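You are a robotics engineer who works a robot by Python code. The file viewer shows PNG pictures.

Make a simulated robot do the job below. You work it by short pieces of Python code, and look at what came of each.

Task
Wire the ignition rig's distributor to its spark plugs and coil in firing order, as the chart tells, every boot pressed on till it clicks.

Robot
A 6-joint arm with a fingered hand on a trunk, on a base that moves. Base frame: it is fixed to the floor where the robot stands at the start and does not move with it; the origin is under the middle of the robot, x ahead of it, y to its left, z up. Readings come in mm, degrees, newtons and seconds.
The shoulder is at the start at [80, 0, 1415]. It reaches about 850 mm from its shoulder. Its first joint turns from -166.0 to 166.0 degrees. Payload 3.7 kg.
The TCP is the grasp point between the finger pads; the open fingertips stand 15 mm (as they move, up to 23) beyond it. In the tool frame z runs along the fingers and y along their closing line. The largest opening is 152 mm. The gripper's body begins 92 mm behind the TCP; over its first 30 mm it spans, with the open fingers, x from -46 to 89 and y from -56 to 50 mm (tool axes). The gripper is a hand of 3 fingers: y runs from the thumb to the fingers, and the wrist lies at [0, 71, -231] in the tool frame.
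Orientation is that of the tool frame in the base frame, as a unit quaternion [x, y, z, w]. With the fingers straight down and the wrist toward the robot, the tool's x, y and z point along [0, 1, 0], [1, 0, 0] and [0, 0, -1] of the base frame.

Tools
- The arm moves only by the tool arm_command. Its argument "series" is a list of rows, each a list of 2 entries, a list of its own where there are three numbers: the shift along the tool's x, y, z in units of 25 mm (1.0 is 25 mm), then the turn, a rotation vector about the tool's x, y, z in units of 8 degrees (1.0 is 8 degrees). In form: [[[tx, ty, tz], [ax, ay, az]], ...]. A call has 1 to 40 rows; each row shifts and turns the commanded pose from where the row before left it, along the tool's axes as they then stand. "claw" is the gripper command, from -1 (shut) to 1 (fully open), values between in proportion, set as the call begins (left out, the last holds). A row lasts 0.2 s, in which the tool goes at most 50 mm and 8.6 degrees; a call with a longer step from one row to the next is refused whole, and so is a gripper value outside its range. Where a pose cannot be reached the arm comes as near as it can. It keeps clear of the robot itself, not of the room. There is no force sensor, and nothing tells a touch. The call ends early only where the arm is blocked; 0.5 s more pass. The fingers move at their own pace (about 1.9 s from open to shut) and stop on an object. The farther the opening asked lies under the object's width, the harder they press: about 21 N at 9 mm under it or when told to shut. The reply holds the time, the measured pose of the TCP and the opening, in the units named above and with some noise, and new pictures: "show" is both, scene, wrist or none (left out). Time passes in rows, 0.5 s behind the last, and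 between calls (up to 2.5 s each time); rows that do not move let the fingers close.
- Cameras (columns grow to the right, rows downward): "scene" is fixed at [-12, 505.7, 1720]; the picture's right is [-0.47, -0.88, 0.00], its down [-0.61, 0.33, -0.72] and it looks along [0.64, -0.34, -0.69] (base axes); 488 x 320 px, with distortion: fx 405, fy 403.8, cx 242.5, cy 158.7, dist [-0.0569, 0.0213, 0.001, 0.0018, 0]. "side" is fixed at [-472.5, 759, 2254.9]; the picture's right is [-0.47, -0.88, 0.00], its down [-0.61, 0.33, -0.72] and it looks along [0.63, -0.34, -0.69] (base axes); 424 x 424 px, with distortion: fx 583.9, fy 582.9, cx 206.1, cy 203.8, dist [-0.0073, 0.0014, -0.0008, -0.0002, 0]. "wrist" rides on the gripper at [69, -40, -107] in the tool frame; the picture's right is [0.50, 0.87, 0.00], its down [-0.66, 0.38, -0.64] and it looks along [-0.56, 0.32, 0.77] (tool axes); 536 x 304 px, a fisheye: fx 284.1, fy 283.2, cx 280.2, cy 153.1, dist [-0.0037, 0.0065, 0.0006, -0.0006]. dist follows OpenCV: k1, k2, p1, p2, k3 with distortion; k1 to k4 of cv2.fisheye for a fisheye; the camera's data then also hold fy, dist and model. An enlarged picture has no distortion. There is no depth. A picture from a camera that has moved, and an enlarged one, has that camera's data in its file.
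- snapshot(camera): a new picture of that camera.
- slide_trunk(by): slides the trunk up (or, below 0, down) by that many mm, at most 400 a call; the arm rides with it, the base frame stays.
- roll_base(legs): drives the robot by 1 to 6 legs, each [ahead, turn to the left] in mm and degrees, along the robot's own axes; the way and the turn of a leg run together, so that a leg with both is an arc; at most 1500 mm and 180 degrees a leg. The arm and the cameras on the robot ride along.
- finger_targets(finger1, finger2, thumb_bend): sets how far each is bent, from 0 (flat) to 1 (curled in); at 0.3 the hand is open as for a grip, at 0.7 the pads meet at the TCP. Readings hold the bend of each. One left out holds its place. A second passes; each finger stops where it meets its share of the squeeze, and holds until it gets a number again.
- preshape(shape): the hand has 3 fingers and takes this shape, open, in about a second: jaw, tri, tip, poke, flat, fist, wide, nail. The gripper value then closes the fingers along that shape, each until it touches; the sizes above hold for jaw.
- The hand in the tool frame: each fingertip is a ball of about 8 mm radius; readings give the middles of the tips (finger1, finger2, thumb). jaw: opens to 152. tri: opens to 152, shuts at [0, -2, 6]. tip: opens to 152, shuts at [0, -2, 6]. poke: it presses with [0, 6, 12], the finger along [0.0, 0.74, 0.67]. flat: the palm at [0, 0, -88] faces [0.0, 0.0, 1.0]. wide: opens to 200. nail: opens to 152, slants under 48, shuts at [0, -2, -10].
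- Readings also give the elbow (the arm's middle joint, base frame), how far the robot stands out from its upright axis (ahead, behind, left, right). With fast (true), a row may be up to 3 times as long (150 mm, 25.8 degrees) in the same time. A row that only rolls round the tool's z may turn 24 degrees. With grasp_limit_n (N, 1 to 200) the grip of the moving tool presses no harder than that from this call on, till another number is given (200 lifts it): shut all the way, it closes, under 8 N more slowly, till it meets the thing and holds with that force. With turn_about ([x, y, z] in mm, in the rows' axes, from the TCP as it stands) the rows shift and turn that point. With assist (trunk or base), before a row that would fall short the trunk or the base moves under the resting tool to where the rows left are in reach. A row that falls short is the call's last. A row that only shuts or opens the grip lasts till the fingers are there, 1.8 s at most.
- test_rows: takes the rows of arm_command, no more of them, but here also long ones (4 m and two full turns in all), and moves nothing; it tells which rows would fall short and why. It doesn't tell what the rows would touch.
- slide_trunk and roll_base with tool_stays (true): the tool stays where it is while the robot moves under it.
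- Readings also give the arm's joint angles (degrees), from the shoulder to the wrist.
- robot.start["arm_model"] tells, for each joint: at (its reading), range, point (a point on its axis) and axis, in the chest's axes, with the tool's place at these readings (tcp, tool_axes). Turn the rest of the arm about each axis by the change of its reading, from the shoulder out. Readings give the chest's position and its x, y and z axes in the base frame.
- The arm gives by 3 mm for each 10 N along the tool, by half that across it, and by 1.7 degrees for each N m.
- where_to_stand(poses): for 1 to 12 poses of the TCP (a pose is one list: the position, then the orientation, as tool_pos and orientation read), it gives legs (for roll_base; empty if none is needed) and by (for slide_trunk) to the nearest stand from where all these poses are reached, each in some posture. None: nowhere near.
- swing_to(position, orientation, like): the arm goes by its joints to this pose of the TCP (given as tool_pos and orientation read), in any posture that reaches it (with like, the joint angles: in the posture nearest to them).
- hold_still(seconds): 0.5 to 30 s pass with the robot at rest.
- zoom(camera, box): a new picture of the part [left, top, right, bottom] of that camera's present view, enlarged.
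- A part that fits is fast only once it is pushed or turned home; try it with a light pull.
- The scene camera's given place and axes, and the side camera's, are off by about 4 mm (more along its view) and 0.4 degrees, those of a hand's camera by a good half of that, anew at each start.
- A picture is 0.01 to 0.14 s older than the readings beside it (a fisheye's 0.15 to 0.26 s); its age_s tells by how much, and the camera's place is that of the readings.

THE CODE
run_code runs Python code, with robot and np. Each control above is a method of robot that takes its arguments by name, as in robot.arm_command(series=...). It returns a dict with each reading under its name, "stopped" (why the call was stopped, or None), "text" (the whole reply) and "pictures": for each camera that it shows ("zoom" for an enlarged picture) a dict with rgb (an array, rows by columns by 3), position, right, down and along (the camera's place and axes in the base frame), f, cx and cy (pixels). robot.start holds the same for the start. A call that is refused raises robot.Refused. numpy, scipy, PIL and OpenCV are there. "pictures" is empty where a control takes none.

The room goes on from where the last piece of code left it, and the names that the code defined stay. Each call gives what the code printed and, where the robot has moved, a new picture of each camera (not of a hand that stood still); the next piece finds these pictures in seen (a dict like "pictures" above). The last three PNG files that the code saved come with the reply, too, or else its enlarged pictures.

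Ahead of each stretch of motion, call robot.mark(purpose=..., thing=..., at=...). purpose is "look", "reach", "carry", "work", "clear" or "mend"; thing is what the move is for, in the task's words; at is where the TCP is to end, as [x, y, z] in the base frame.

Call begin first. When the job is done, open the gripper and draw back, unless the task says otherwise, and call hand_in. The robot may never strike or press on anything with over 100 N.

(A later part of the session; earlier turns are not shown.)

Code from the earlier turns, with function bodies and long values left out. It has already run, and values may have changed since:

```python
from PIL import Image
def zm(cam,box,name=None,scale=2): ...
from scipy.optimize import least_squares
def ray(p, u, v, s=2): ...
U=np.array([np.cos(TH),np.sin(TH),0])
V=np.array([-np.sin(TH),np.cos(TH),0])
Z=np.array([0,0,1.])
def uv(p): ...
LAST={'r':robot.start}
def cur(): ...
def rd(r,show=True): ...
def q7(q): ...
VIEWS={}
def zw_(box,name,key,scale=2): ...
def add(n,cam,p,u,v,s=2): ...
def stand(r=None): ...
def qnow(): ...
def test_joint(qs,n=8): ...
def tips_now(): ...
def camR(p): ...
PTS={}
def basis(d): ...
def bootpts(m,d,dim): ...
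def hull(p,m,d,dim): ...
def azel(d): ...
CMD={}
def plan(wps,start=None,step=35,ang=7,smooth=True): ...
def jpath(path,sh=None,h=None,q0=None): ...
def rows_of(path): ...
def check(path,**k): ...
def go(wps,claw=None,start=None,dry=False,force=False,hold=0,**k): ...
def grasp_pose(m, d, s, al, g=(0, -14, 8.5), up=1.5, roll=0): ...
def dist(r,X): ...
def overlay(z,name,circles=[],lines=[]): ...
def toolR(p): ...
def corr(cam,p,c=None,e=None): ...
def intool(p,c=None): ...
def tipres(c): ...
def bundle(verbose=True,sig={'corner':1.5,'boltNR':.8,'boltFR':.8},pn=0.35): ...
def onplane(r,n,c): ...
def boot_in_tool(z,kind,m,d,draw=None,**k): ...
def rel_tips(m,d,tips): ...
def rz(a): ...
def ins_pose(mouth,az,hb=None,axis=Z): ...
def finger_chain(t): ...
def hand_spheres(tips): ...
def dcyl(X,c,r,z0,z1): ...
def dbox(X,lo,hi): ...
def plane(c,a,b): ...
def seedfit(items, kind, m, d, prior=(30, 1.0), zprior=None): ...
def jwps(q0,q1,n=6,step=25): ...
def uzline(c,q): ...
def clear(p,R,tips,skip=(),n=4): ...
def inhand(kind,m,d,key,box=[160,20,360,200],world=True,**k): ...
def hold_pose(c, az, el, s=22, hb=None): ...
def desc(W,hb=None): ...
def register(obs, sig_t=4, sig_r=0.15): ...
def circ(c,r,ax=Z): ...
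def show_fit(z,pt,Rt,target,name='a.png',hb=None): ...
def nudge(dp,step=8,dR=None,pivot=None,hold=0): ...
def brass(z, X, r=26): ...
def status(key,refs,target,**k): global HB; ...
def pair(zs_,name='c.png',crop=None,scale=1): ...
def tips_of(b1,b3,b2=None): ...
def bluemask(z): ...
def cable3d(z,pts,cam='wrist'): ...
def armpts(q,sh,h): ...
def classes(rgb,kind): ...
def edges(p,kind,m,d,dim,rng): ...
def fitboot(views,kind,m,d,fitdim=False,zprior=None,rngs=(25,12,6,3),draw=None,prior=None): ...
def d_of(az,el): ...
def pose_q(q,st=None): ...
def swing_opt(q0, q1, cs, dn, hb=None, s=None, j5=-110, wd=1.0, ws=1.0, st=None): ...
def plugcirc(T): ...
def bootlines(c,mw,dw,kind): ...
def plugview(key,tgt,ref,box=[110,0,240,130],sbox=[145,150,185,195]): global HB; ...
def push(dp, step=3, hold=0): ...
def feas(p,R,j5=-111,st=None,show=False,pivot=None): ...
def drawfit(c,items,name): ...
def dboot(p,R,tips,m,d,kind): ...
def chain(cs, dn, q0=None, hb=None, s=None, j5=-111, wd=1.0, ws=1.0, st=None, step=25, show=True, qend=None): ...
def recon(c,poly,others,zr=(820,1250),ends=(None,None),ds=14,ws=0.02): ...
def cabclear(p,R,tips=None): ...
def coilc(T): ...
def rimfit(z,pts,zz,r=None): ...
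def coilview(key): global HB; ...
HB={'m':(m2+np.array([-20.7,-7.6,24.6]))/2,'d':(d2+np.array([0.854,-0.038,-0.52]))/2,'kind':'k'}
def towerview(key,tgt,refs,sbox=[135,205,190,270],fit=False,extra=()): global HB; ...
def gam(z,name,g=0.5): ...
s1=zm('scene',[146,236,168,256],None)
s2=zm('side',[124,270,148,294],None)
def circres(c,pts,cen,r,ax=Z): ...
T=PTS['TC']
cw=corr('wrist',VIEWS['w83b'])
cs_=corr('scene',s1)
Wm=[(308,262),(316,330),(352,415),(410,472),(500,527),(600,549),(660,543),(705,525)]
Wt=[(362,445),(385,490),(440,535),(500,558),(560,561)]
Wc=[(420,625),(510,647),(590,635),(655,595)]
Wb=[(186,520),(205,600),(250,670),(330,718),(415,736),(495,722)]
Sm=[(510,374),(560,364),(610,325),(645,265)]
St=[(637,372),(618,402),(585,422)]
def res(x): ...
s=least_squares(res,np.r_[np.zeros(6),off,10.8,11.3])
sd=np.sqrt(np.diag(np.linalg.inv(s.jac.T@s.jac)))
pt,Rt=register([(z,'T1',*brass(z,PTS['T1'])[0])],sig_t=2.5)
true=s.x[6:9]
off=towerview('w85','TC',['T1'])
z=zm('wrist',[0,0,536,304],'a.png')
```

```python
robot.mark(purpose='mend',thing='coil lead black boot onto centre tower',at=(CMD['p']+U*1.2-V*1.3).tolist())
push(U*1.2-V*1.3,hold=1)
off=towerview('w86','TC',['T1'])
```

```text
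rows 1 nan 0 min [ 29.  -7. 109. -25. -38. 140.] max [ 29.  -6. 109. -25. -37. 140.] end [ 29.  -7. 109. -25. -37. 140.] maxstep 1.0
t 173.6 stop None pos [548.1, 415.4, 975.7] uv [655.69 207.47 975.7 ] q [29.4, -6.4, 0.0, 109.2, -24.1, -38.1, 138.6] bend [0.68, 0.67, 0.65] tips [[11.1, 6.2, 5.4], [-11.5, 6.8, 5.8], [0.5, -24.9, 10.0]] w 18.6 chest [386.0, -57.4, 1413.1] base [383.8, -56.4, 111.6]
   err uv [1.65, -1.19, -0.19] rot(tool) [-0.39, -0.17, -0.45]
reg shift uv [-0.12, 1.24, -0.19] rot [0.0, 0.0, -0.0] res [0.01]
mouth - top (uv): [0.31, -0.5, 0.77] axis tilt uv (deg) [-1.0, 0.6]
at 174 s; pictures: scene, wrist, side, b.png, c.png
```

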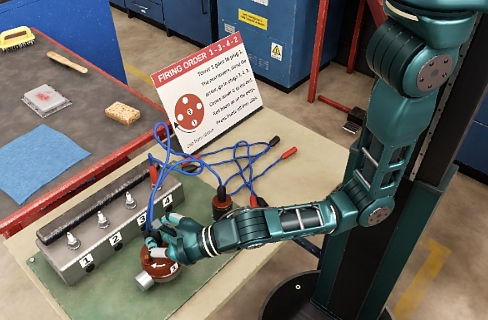

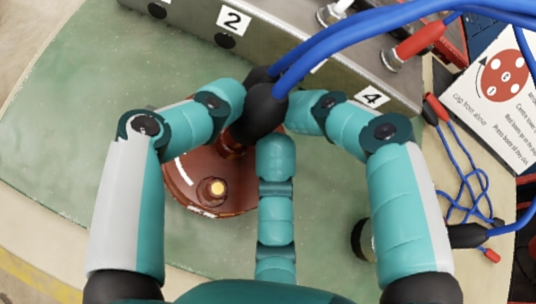

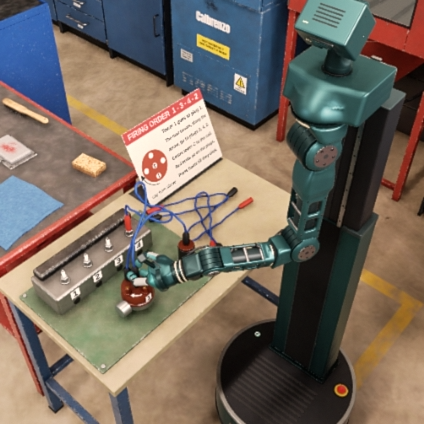

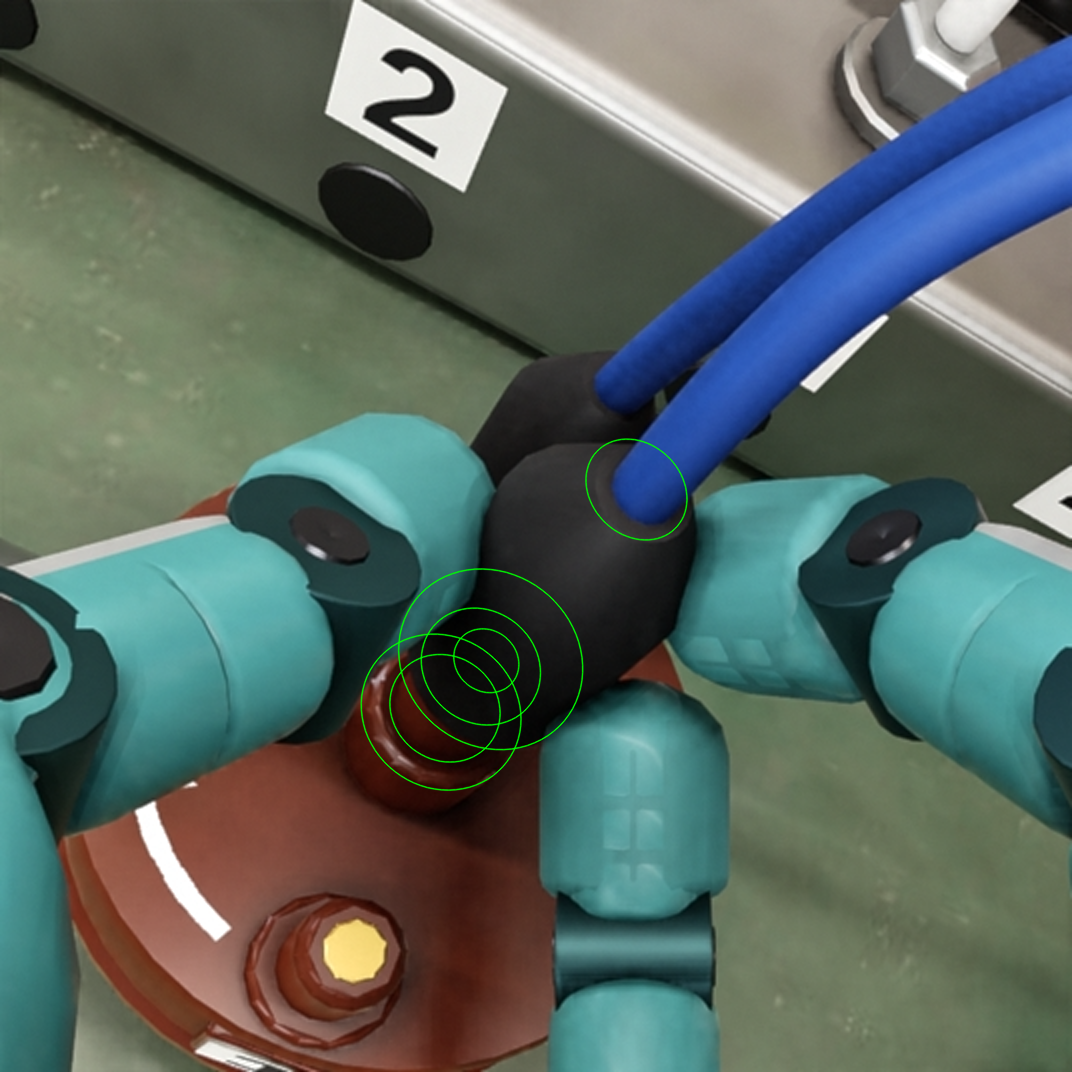

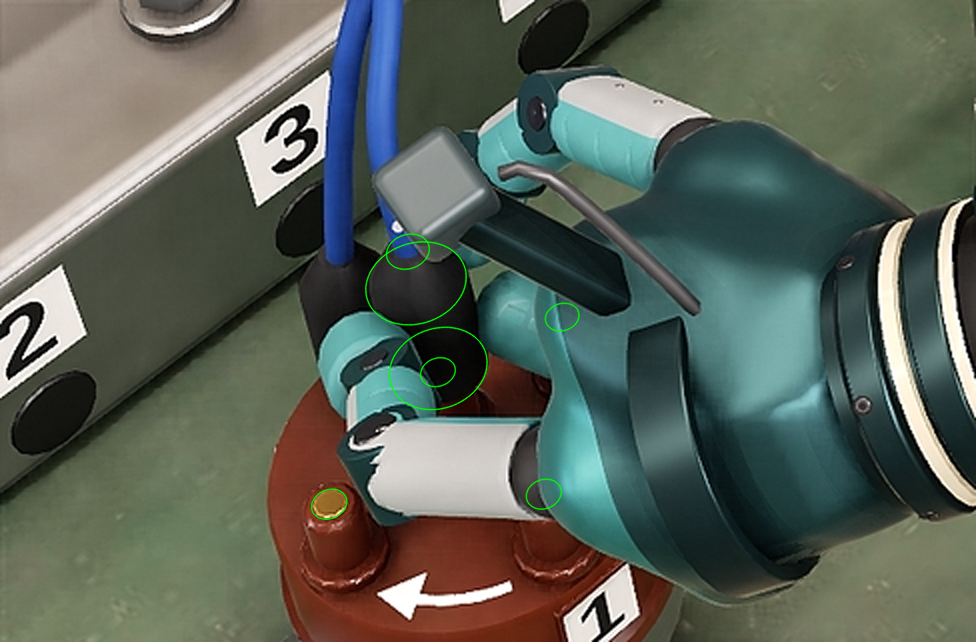

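```python
robot.mark(purpose='work',thing='press coil lead black boot onto centre tower',at=(CMD['p']-Z*27).tolist())
push(-Z*9,step=3)
off=towerview('w87','TC',['T1'])
```

```text
rows 3 nan 0 min [ 29.  -7. 107. -26. -37. 140.] max [ 29.  -7. 109. -25. -36. 141.] end [ 29.  -7. 107. -26. -36. 141.] maxstep 1.0
t 174.7 stop None pos [547.6, 416.0, 968.5] uv [655.42 208.2  968.5 ] q [29.6, -6.4, 0.0, 107.4, -25.0, -36.0, 139.7] bend [0.65, 0.67, 0.65] tips [[14.0, 7.8, 7.2], [-11.7, 7.3, 6.8], [-0.1, -23.1, 10.9]] w 19.2 chest [385.7, -57.4, 1413.1] base [383.8, -56.4, 111.6]
   err uv [1.38, -0.46, 1.61] rot(tool) [-0.06, 0.07, -0.17]
reg shift uv [0.69, 1.26, -0.04] rot [0.0, -0.0, -0.0] res [0.01]
mouth - top (uv): [0.94, 0.34, -6.22] axis tilt uv (deg) [-1.2, 0.4]
at 175 s; pictures: scene, wrist, side, b.png, c.png
```

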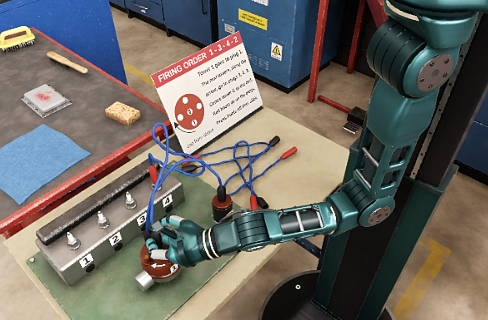

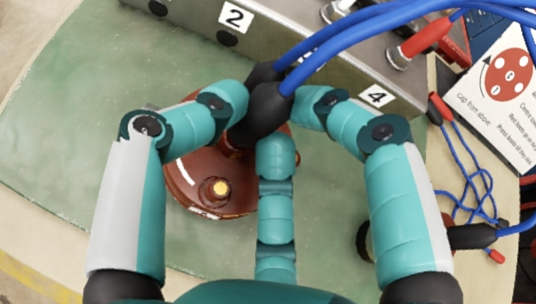

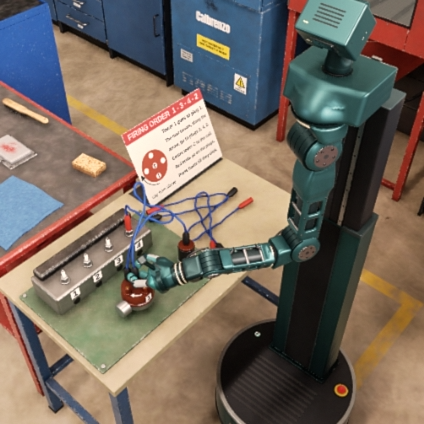

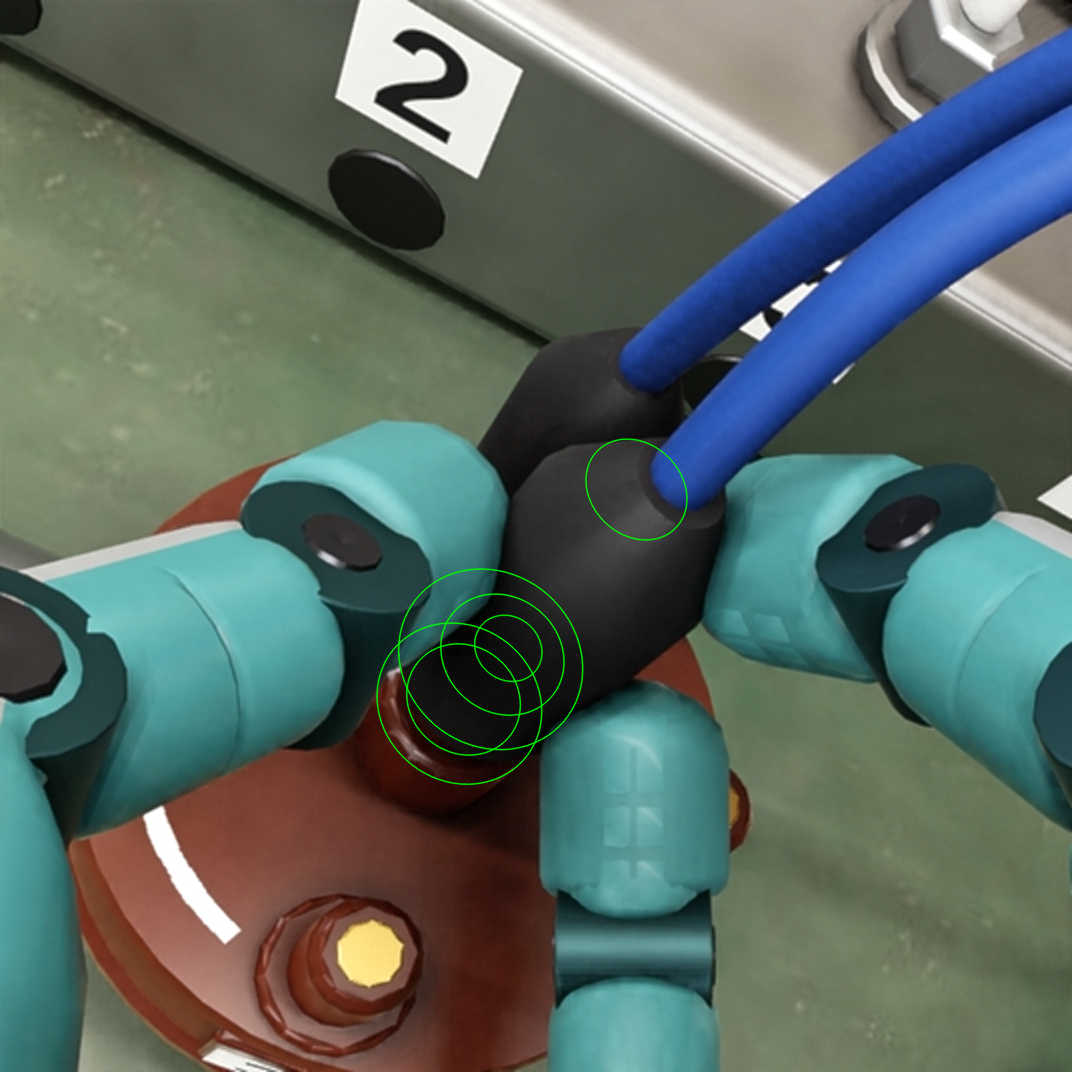

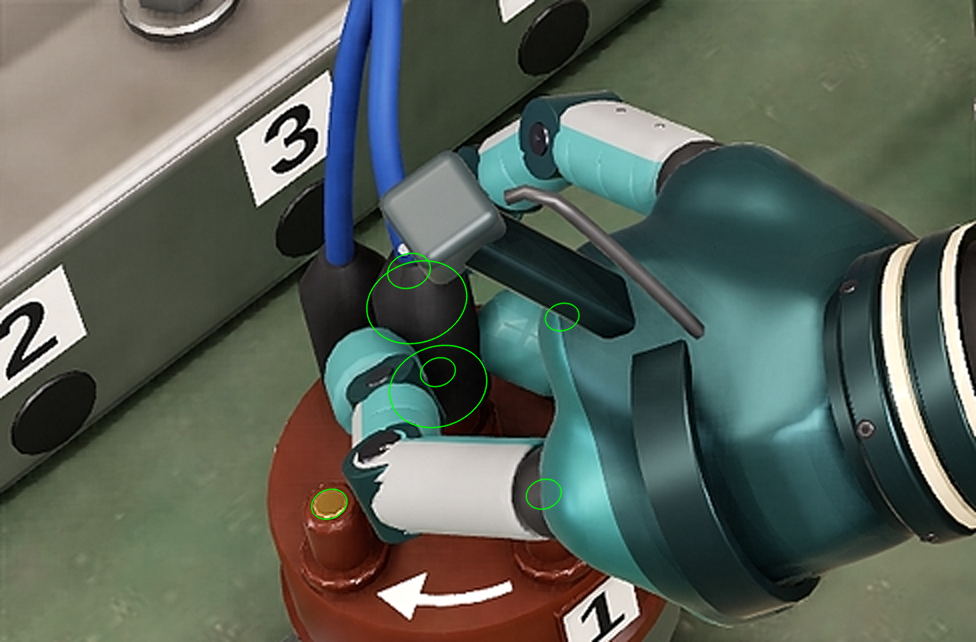

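```python
z=zw_([215,105,285,175],None,'w88')
def gsave(z,name,g=0.5,scale=2):
    a=(np.asarray(z['rgb']).astype(float)/255)**g*255
    im=Image.fromarray(a.astype(np.uint8)); im=im.resize((im.width*scale,im.height*scale),Image.LANCZOS); im.save(name)
gsave(z,'a.png')
s=zm('scene',[145,225,175,255],None); gsave(s,'b.png',0.5)
s2=zm('side',[120,255,160,295],None); gsave(s2,'c.png',0.5)
```

```text
at 175 s; pictures: a.png, b.png, c.png
```

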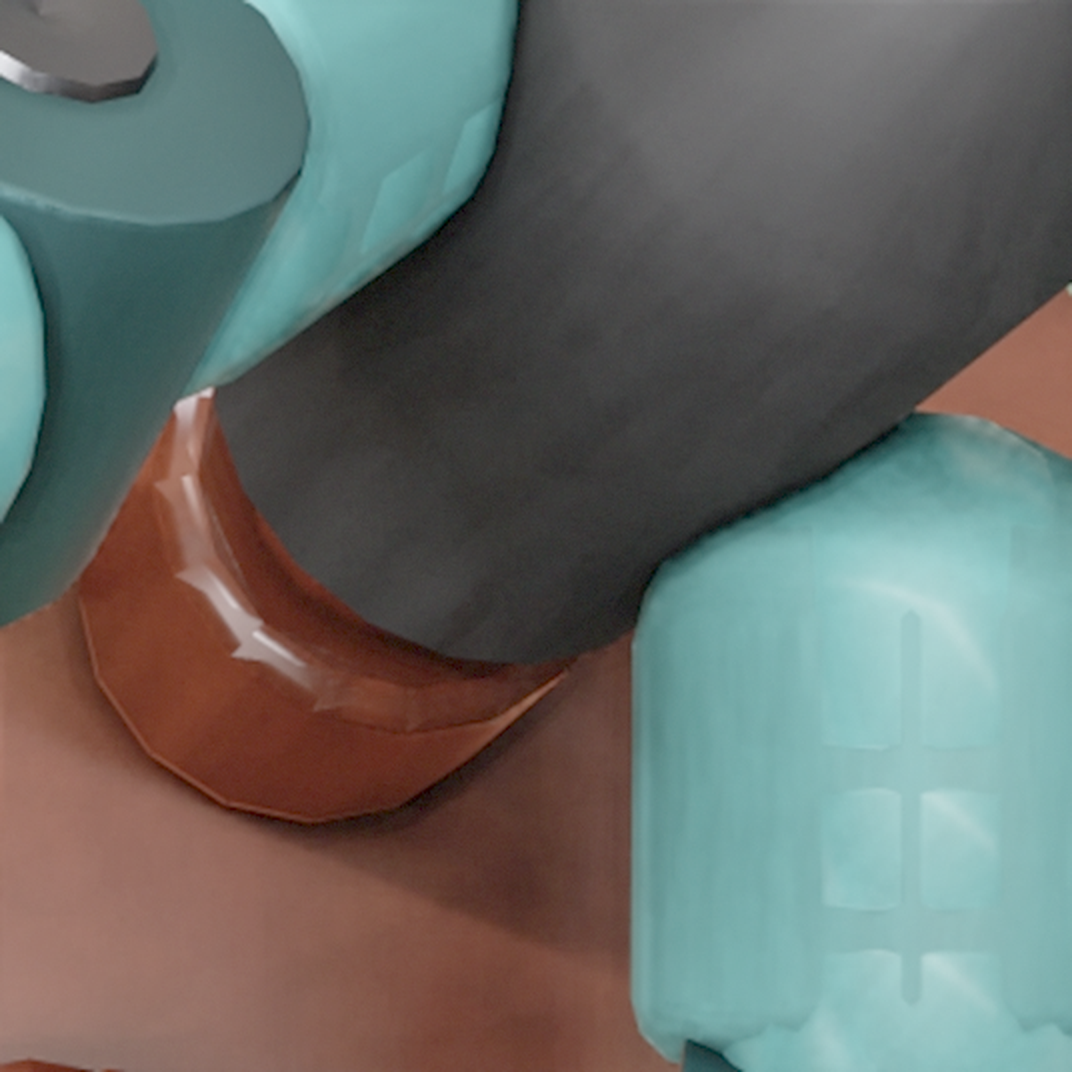

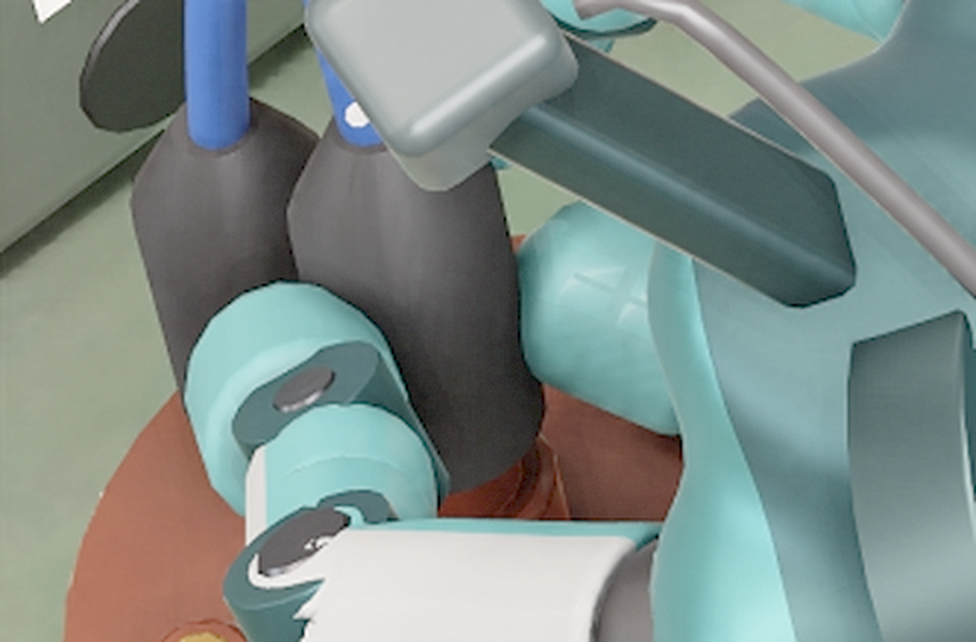

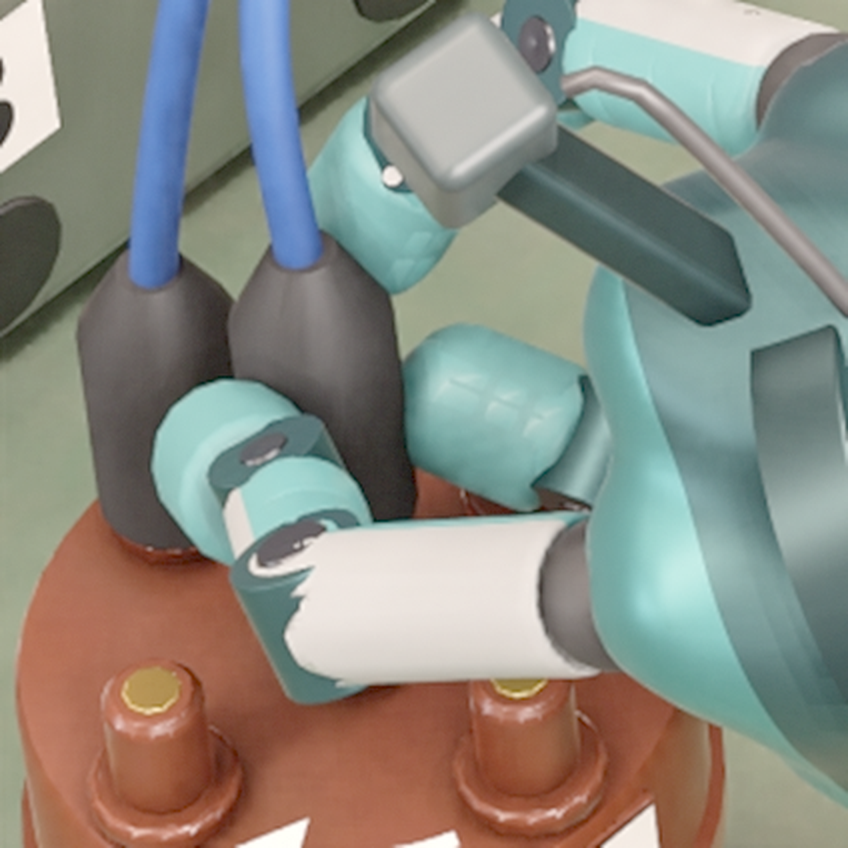

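```python
zw=VIEWS['w87']
pt,Rt=register([(zw,'T1',*brass(zw,PTS['T1'])[0])],sig_t=2.5)
def world_view(v,pt,Rt):
    c=intool(v); o=dict(c); o['position']=pt+Rt@c['position']
    for k in ('right','down','along'): o[k]=Rt@c[k]
    return o
wv=world_view(VIEWS['w88'],pt,Rt); sv_=corr('scene',s); sd=corr('side',s2)
wp=[(215,400),(228,455),(258,510),(300,565),(350,608),(410,640),(470,660),(530,663),(580,655),(630,632)]
sp=[(452,492),(490,482),(520,463),(540,435),(546,410)]
T=PTS['TC']
def f(x):
    c=T+U*x[0]+V*x[1]+Z*x[2]
    return np.concatenate([circres(wv,wp,c,11.25),circres(sv_,sp,c,11.25)])
r_=least_squares(f,[0,0,-3]); print(r_.x,r_.fun)
for zz in (0,-1,-2,-3,-4,-5,-6,-7):
    a=least_squares(lambda x:circres(wv,wp,T+U*x[0]+V*x[1]+Z*zz,11.25),[0,0]); b=least_squares(lambda x:circres(sv_,sp,T+U*x[0]+V*x[1]+Z*zz,11.25),[0,0])
    print(zz,a.x,np.std(a.fun).round(2),b.x,np.std(b.fun).round(2))
c=T+U*r_.x[0]+V*r_.x[1]+Z*r_.x[2]
L=[circ(c,11.25),circ(T,4),circ(T-Z*2,7.4),circ(T-Z*19,7.4),circ(T-Z*20.5,10.8),circ(T-Z*37,10.8)]
overlay(wv,'a.png',[],L); overlay(sv_,'b.png',[],L+[circ(PTS['T3'],4)]+bootlines(None,PTS['T4']-Z*19,Z,'k')); overlay(sd,'c.png',[],bootlines(None,c,Z,'k')+[circ(PTS['T3'],4),circ(PTS['T1'],4)]+bootlines(None,PTS['T4']-Z*19,Z,'k'))
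```

```text
reg shift uv [0.69, 1.26, -0.04] rot [0.0, -0.0, -0.0] res [0.01]
[-0.29 -0.35 -5.84] [ 0.11  0.12 -0.03 -0.04 -0.03 -0.06  0.03 -0.03 -0.1  -0.31 -0.48  0.04  0.38  0.3   0.03]
0 [-2.38  0.62] 0.12 [-4.03  1.18] 0.23
-1 [-2.01  0.48] 0.11 [-3.4   0.85] 0.23
-2 [-1.64  0.34] 0.1 [-2.76  0.51] 0.23
-3 [-1.28  0.2 ] 0.1 [-2.13  0.17] 0.23
-4 [-0.91  0.06] 0.09 [-1.5  -0.16] 0.23
-5 [-0.55 -0.08] 0.08 [-0.87 -0.5 ] 0.23
-6 [-0.18 -0.23] 0.08 [-0.24 -0.83] 0.23
-7 [ 0.19 -0.37] 0.07 [ 0.39 -1.17] 0.23
at 175 s; pictures: a.png, b.png, c.png
```

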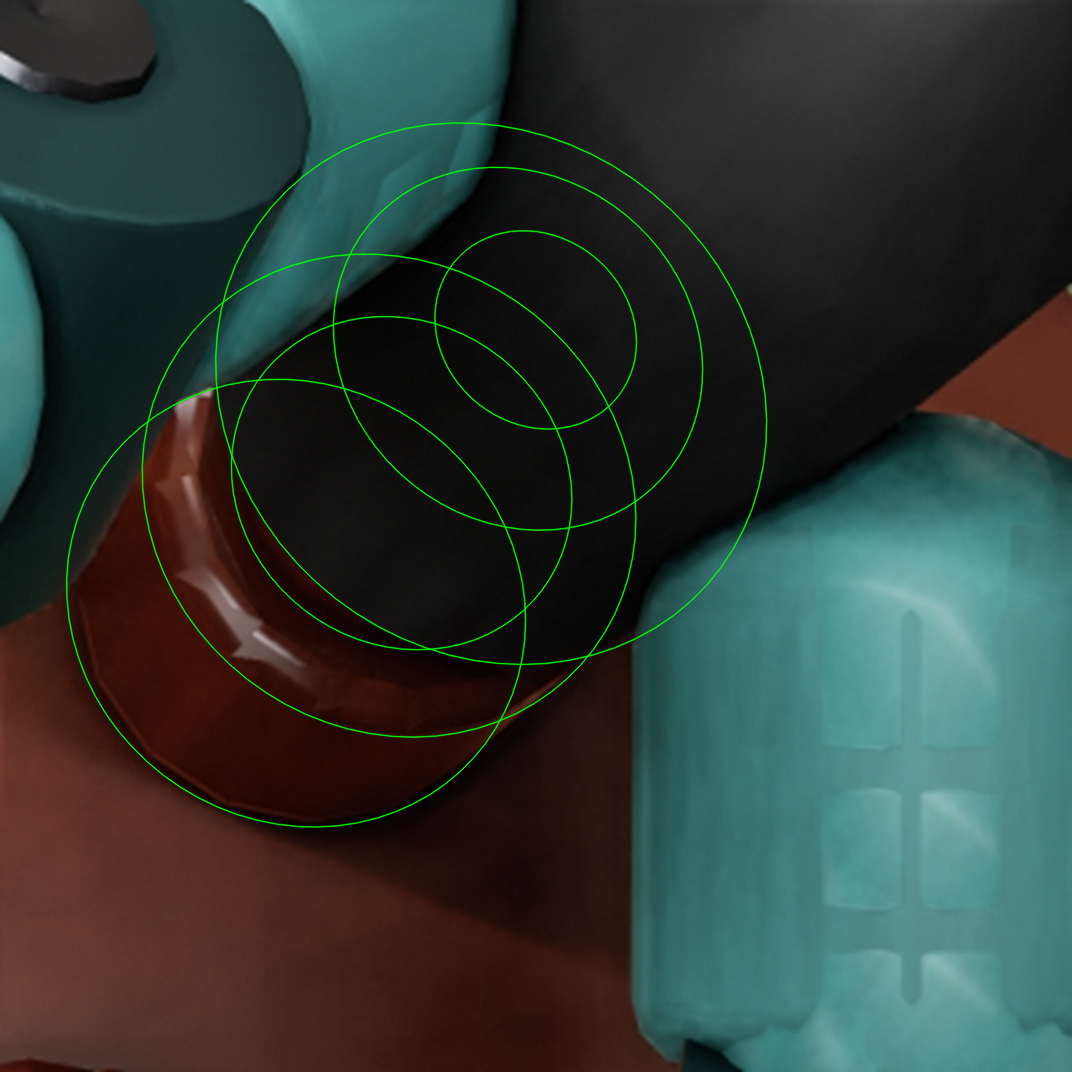

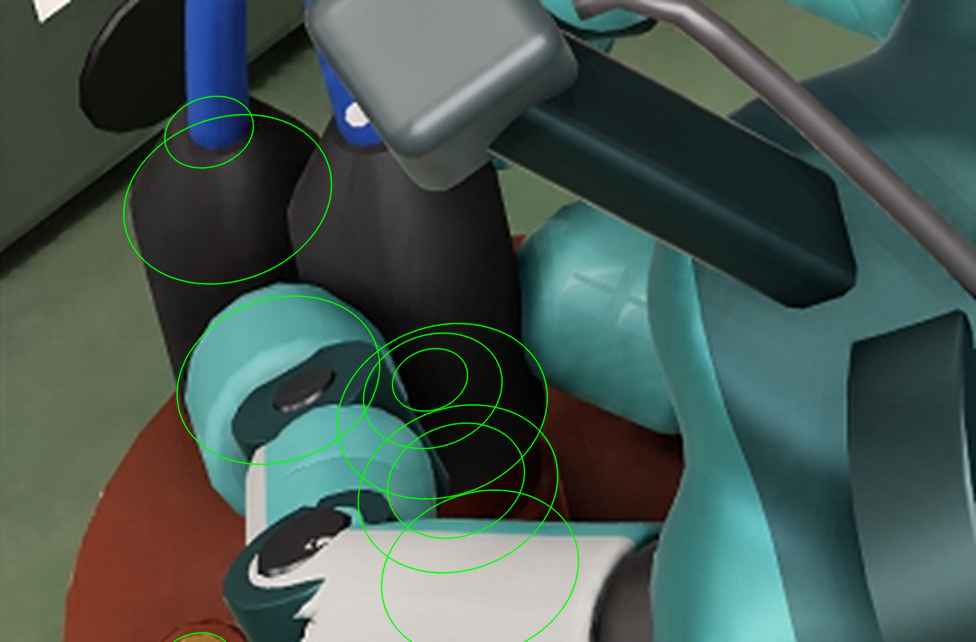

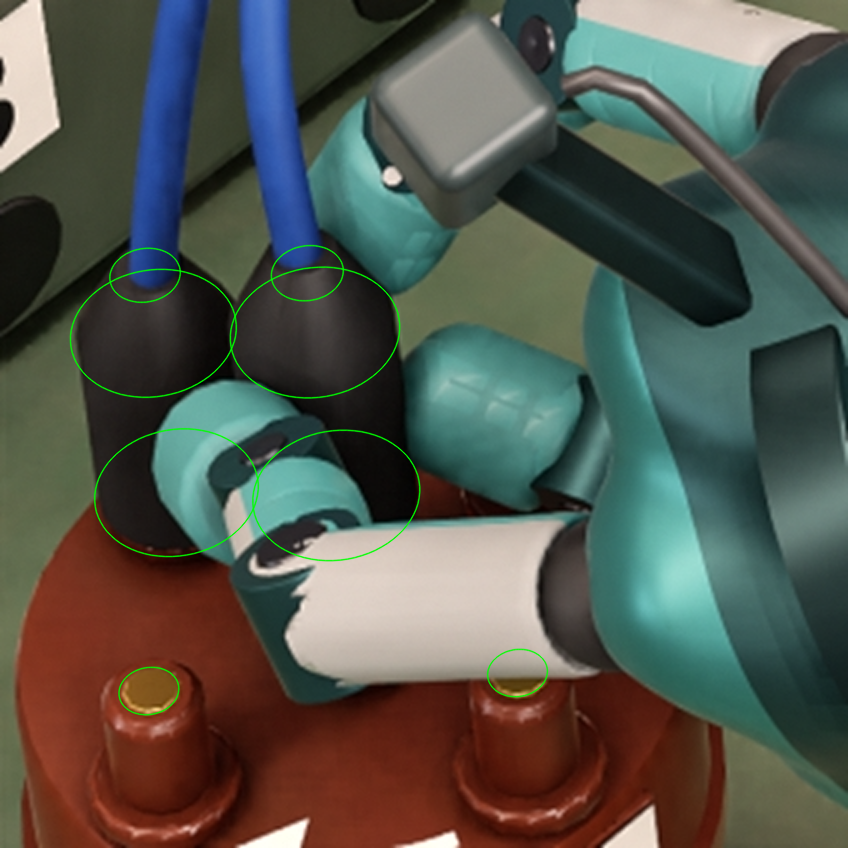

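```python
z=zw_([250,60,310,120],None,'w89'); gam(z,'a.png',0.5)
s=zm('scene',[146,222,164,240],None); gam(s,'b.png',0.5)
s2=zm('side',[122,260,142,280],None); gam(s2,'c.png',0.5)
```

```text
at 175 s; pictures: a.png, b.png, c.png
```

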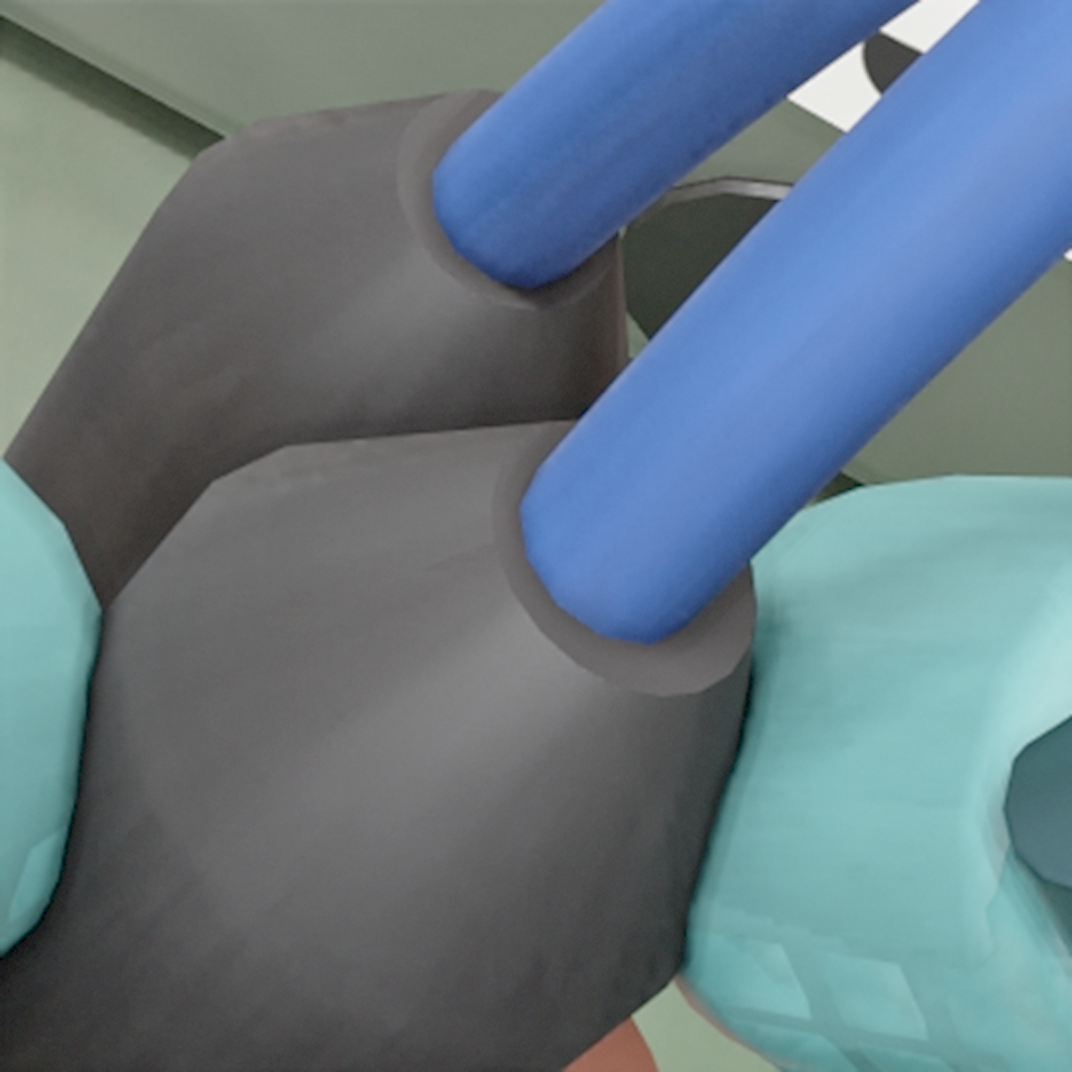

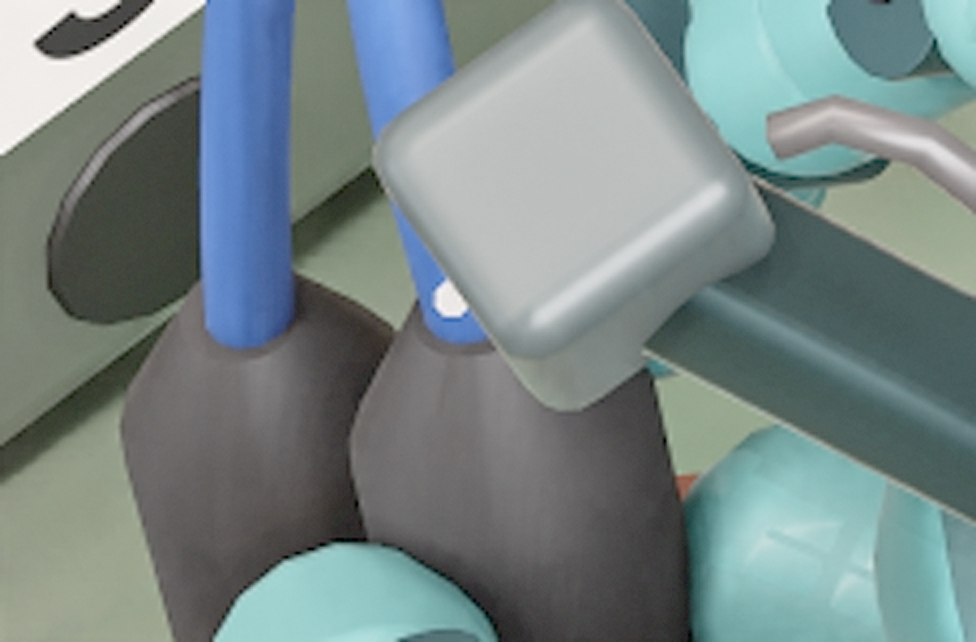

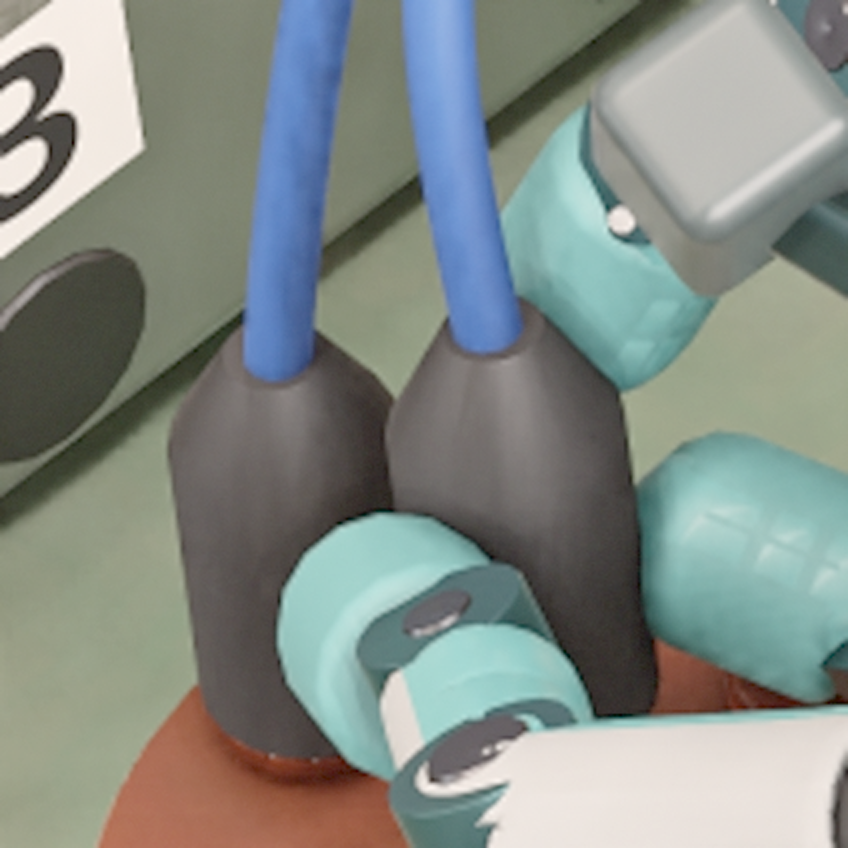

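```python
wv2=world_view(VIEWS['w89'],pt,Rt); sv2=corr('scene',s); sd2=corr('side',s2)
N4={'w':[(470,90),(420,112),(397,170),(410,230),(460,285),(520,308),(580,295),(618,250)],'s':[(196,320),(212,352),(245,361),(285,345),(308,305)],'d':[(224,352),(240,380),(275,390),(312,370),(320,345)]}
NC={'w':[(550,425),(505,460),(493,520),(512,590),(560,650),(610,683),(665,696),(725,680),(755,620)],'s':[(415,320),(432,347),(462,357),(495,348)],'d':[(440,328),(455,352),(488,361),(525,345),(538,318)]}
for nm,N,T0 in (('T4',N4,PTS['T4']+Z*27.5),('TC',NC,PTS['TC']+Z*46.5)):
    def f(x):
        c=T0+U*x[0]+V*x[1]+Z*x[2]
        return np.concatenate([circres(wv2,N['w'],c,x[3]),circres(sv2,N['s'],c,x[3]),circres(sd2,N['d'],c,x[3])])
    r_=least_squares(f,[0,0,0,4.7]); print(nm,r_.x,r_.fun.round(1))
```

```text
T4 [-0.38 -1.02  0.53  4.49] [ 0.2  0.2  0.3  0.4  0.3  0.2  0.1  0.1 -0.7 -0.4 -0.1 -0.1 -0.   0.4 -0.1 -0.1 -0.4 -0.3]
TC [ 4.39 -3.58 -7.52  4.53] [-0.1  0.2  0.1  0.1  0.1  0.3  0.3  0.3 -0.2 -0.2 -0.1 -0.  -0.3  0.2 -0.  -0.2 -0.4 -0.2]
at 175 s; pictures: none, as the robot has not moved
```

```python
push(-Z*9-U*2.0+V*1.2,step=3)
off=towerview('w90','TC',['T1'])
s2=zm('side',[120,255,160,295],None); gam(s2,'a.png',0.5)
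```

```text
rows 4 nan 0 min [ 29.  -7. 105. -28. -36. 141.] max [ 29.  -7. 107. -26. -34. 143.] end [ 29.  -7. 105. -28. -34. 143.] maxstep 1.0
t 176.3 stop None pos [547.9, 415.8, 963.6] uv [655.63 207.91 963.6 ] q [29.1, -6.6, 0.0, 105.8, -27.5, -34.2, 142.1] bend [0.66, 0.67, 0.65] tips [[13.8, 8.2, 6.7], [-12.2, 7.5, 6.2], [-0.5, -23.3, 10.6]] w 19.0 chest [386.5, -59.1, 1413.2] base [383.8, -56.4, 111.6]
   err uv [3.6, -1.95, 5.71] rot(tool) [0.09, 0.7, 0.09]
reg shift uv [-0.26, 1.37, -0.25] rot [0.0, 0.0, -0.0] res [0.01]
mouth - top (uv): [0.41, 0.27, -11.22] axis tilt uv (deg) [-1.7, 0.2]
at 176 s; pictures: scene, wrist, side, b.png, c.png, a.png
```

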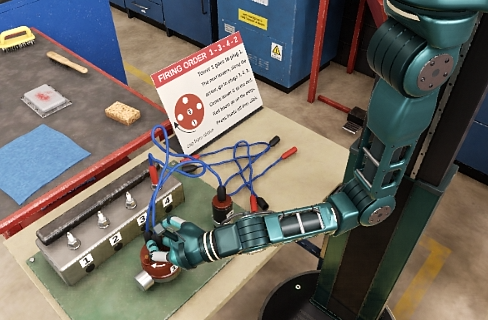

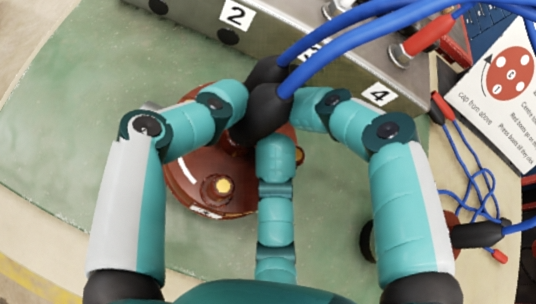

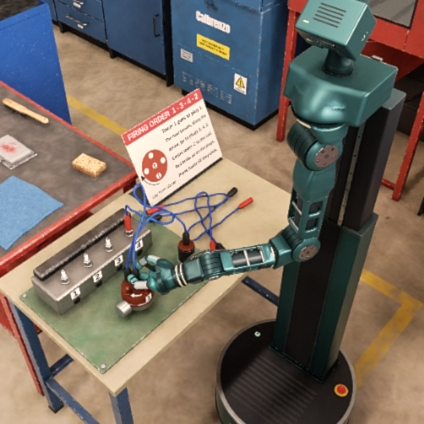

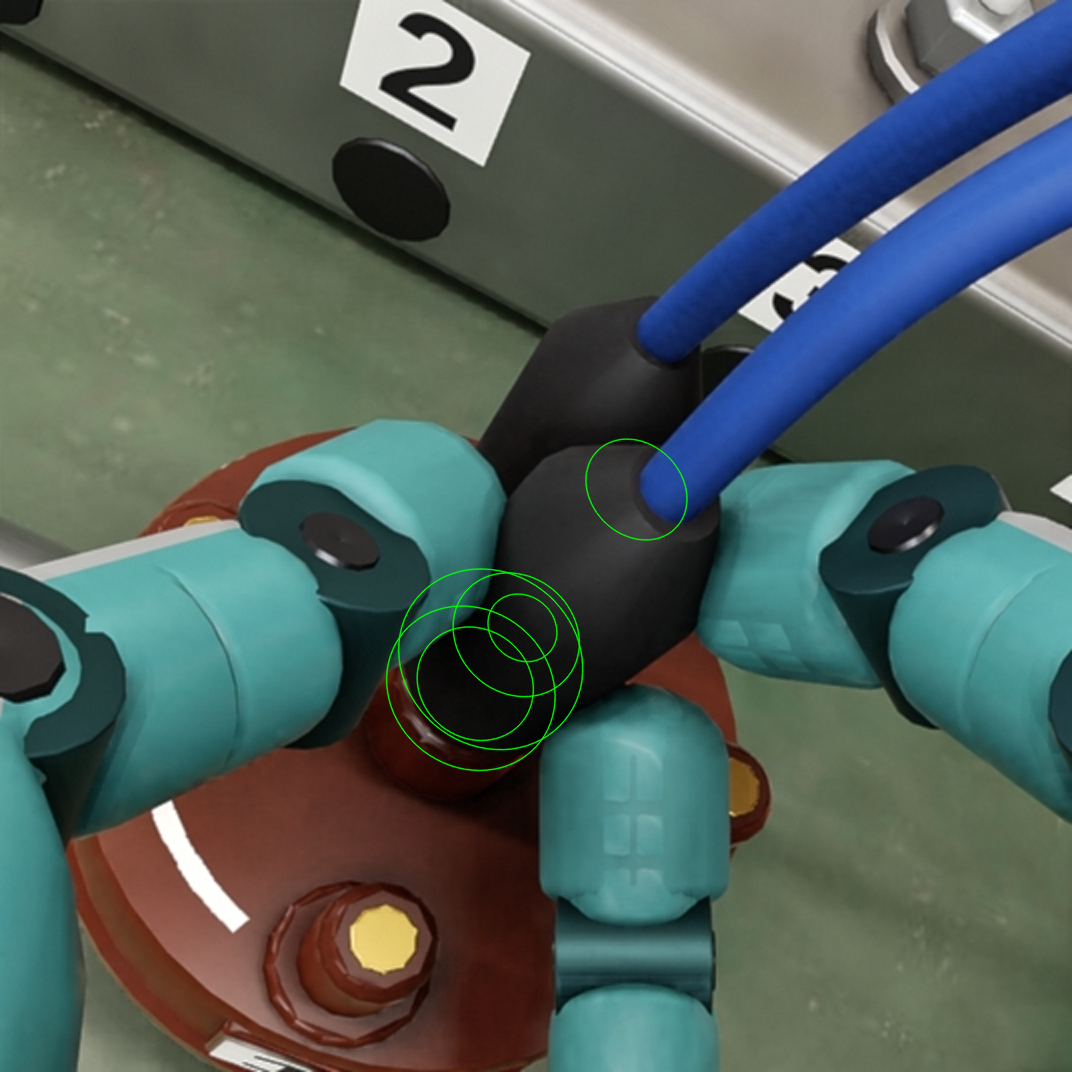

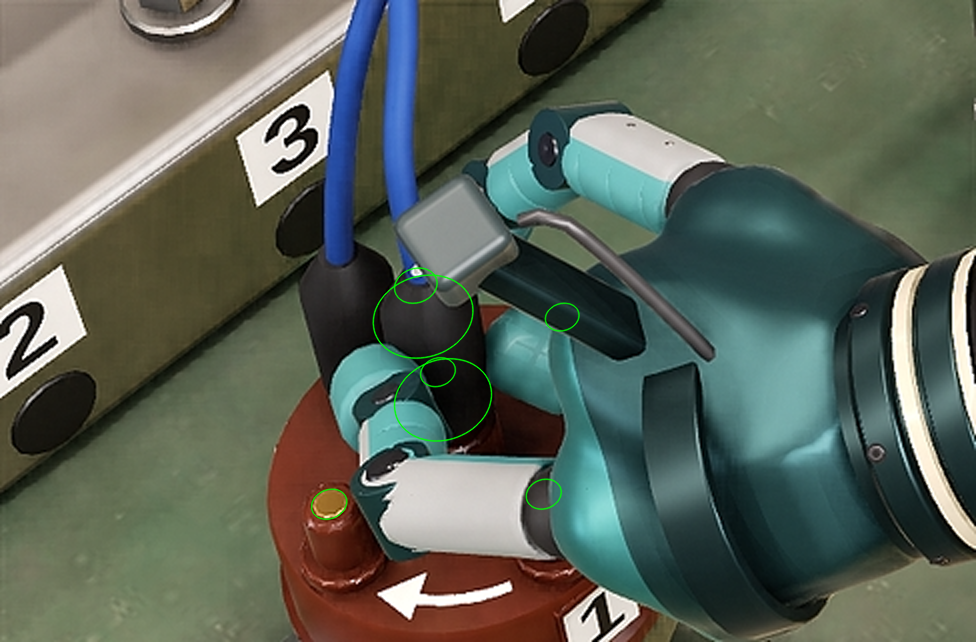

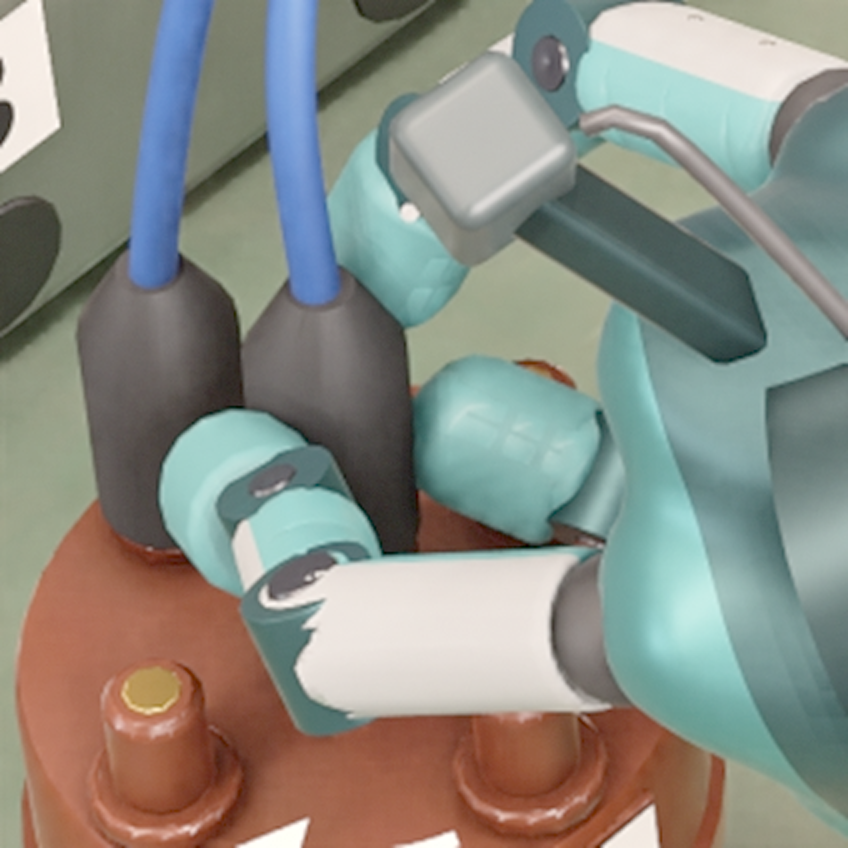

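```python
p,R=cur()
print(clear(p,R,LAST['r']['fingertips']))
z=zw_([250,60,310,120],None,'w91'); gam(z,'a.png',0.5)
s=zm('scene',[146,222,170,250],None); gam(s,'b.png',0.5)
s2=zm('side',[122,260,142,280],None); gam(s2,'c.png',0.5)
```

```text
{'TC': 2.8, 'T2': 8.9, 'T1': 13.3, 'T4': 17.4}
at 176 s; pictures: a.png, b.png, c.png
```

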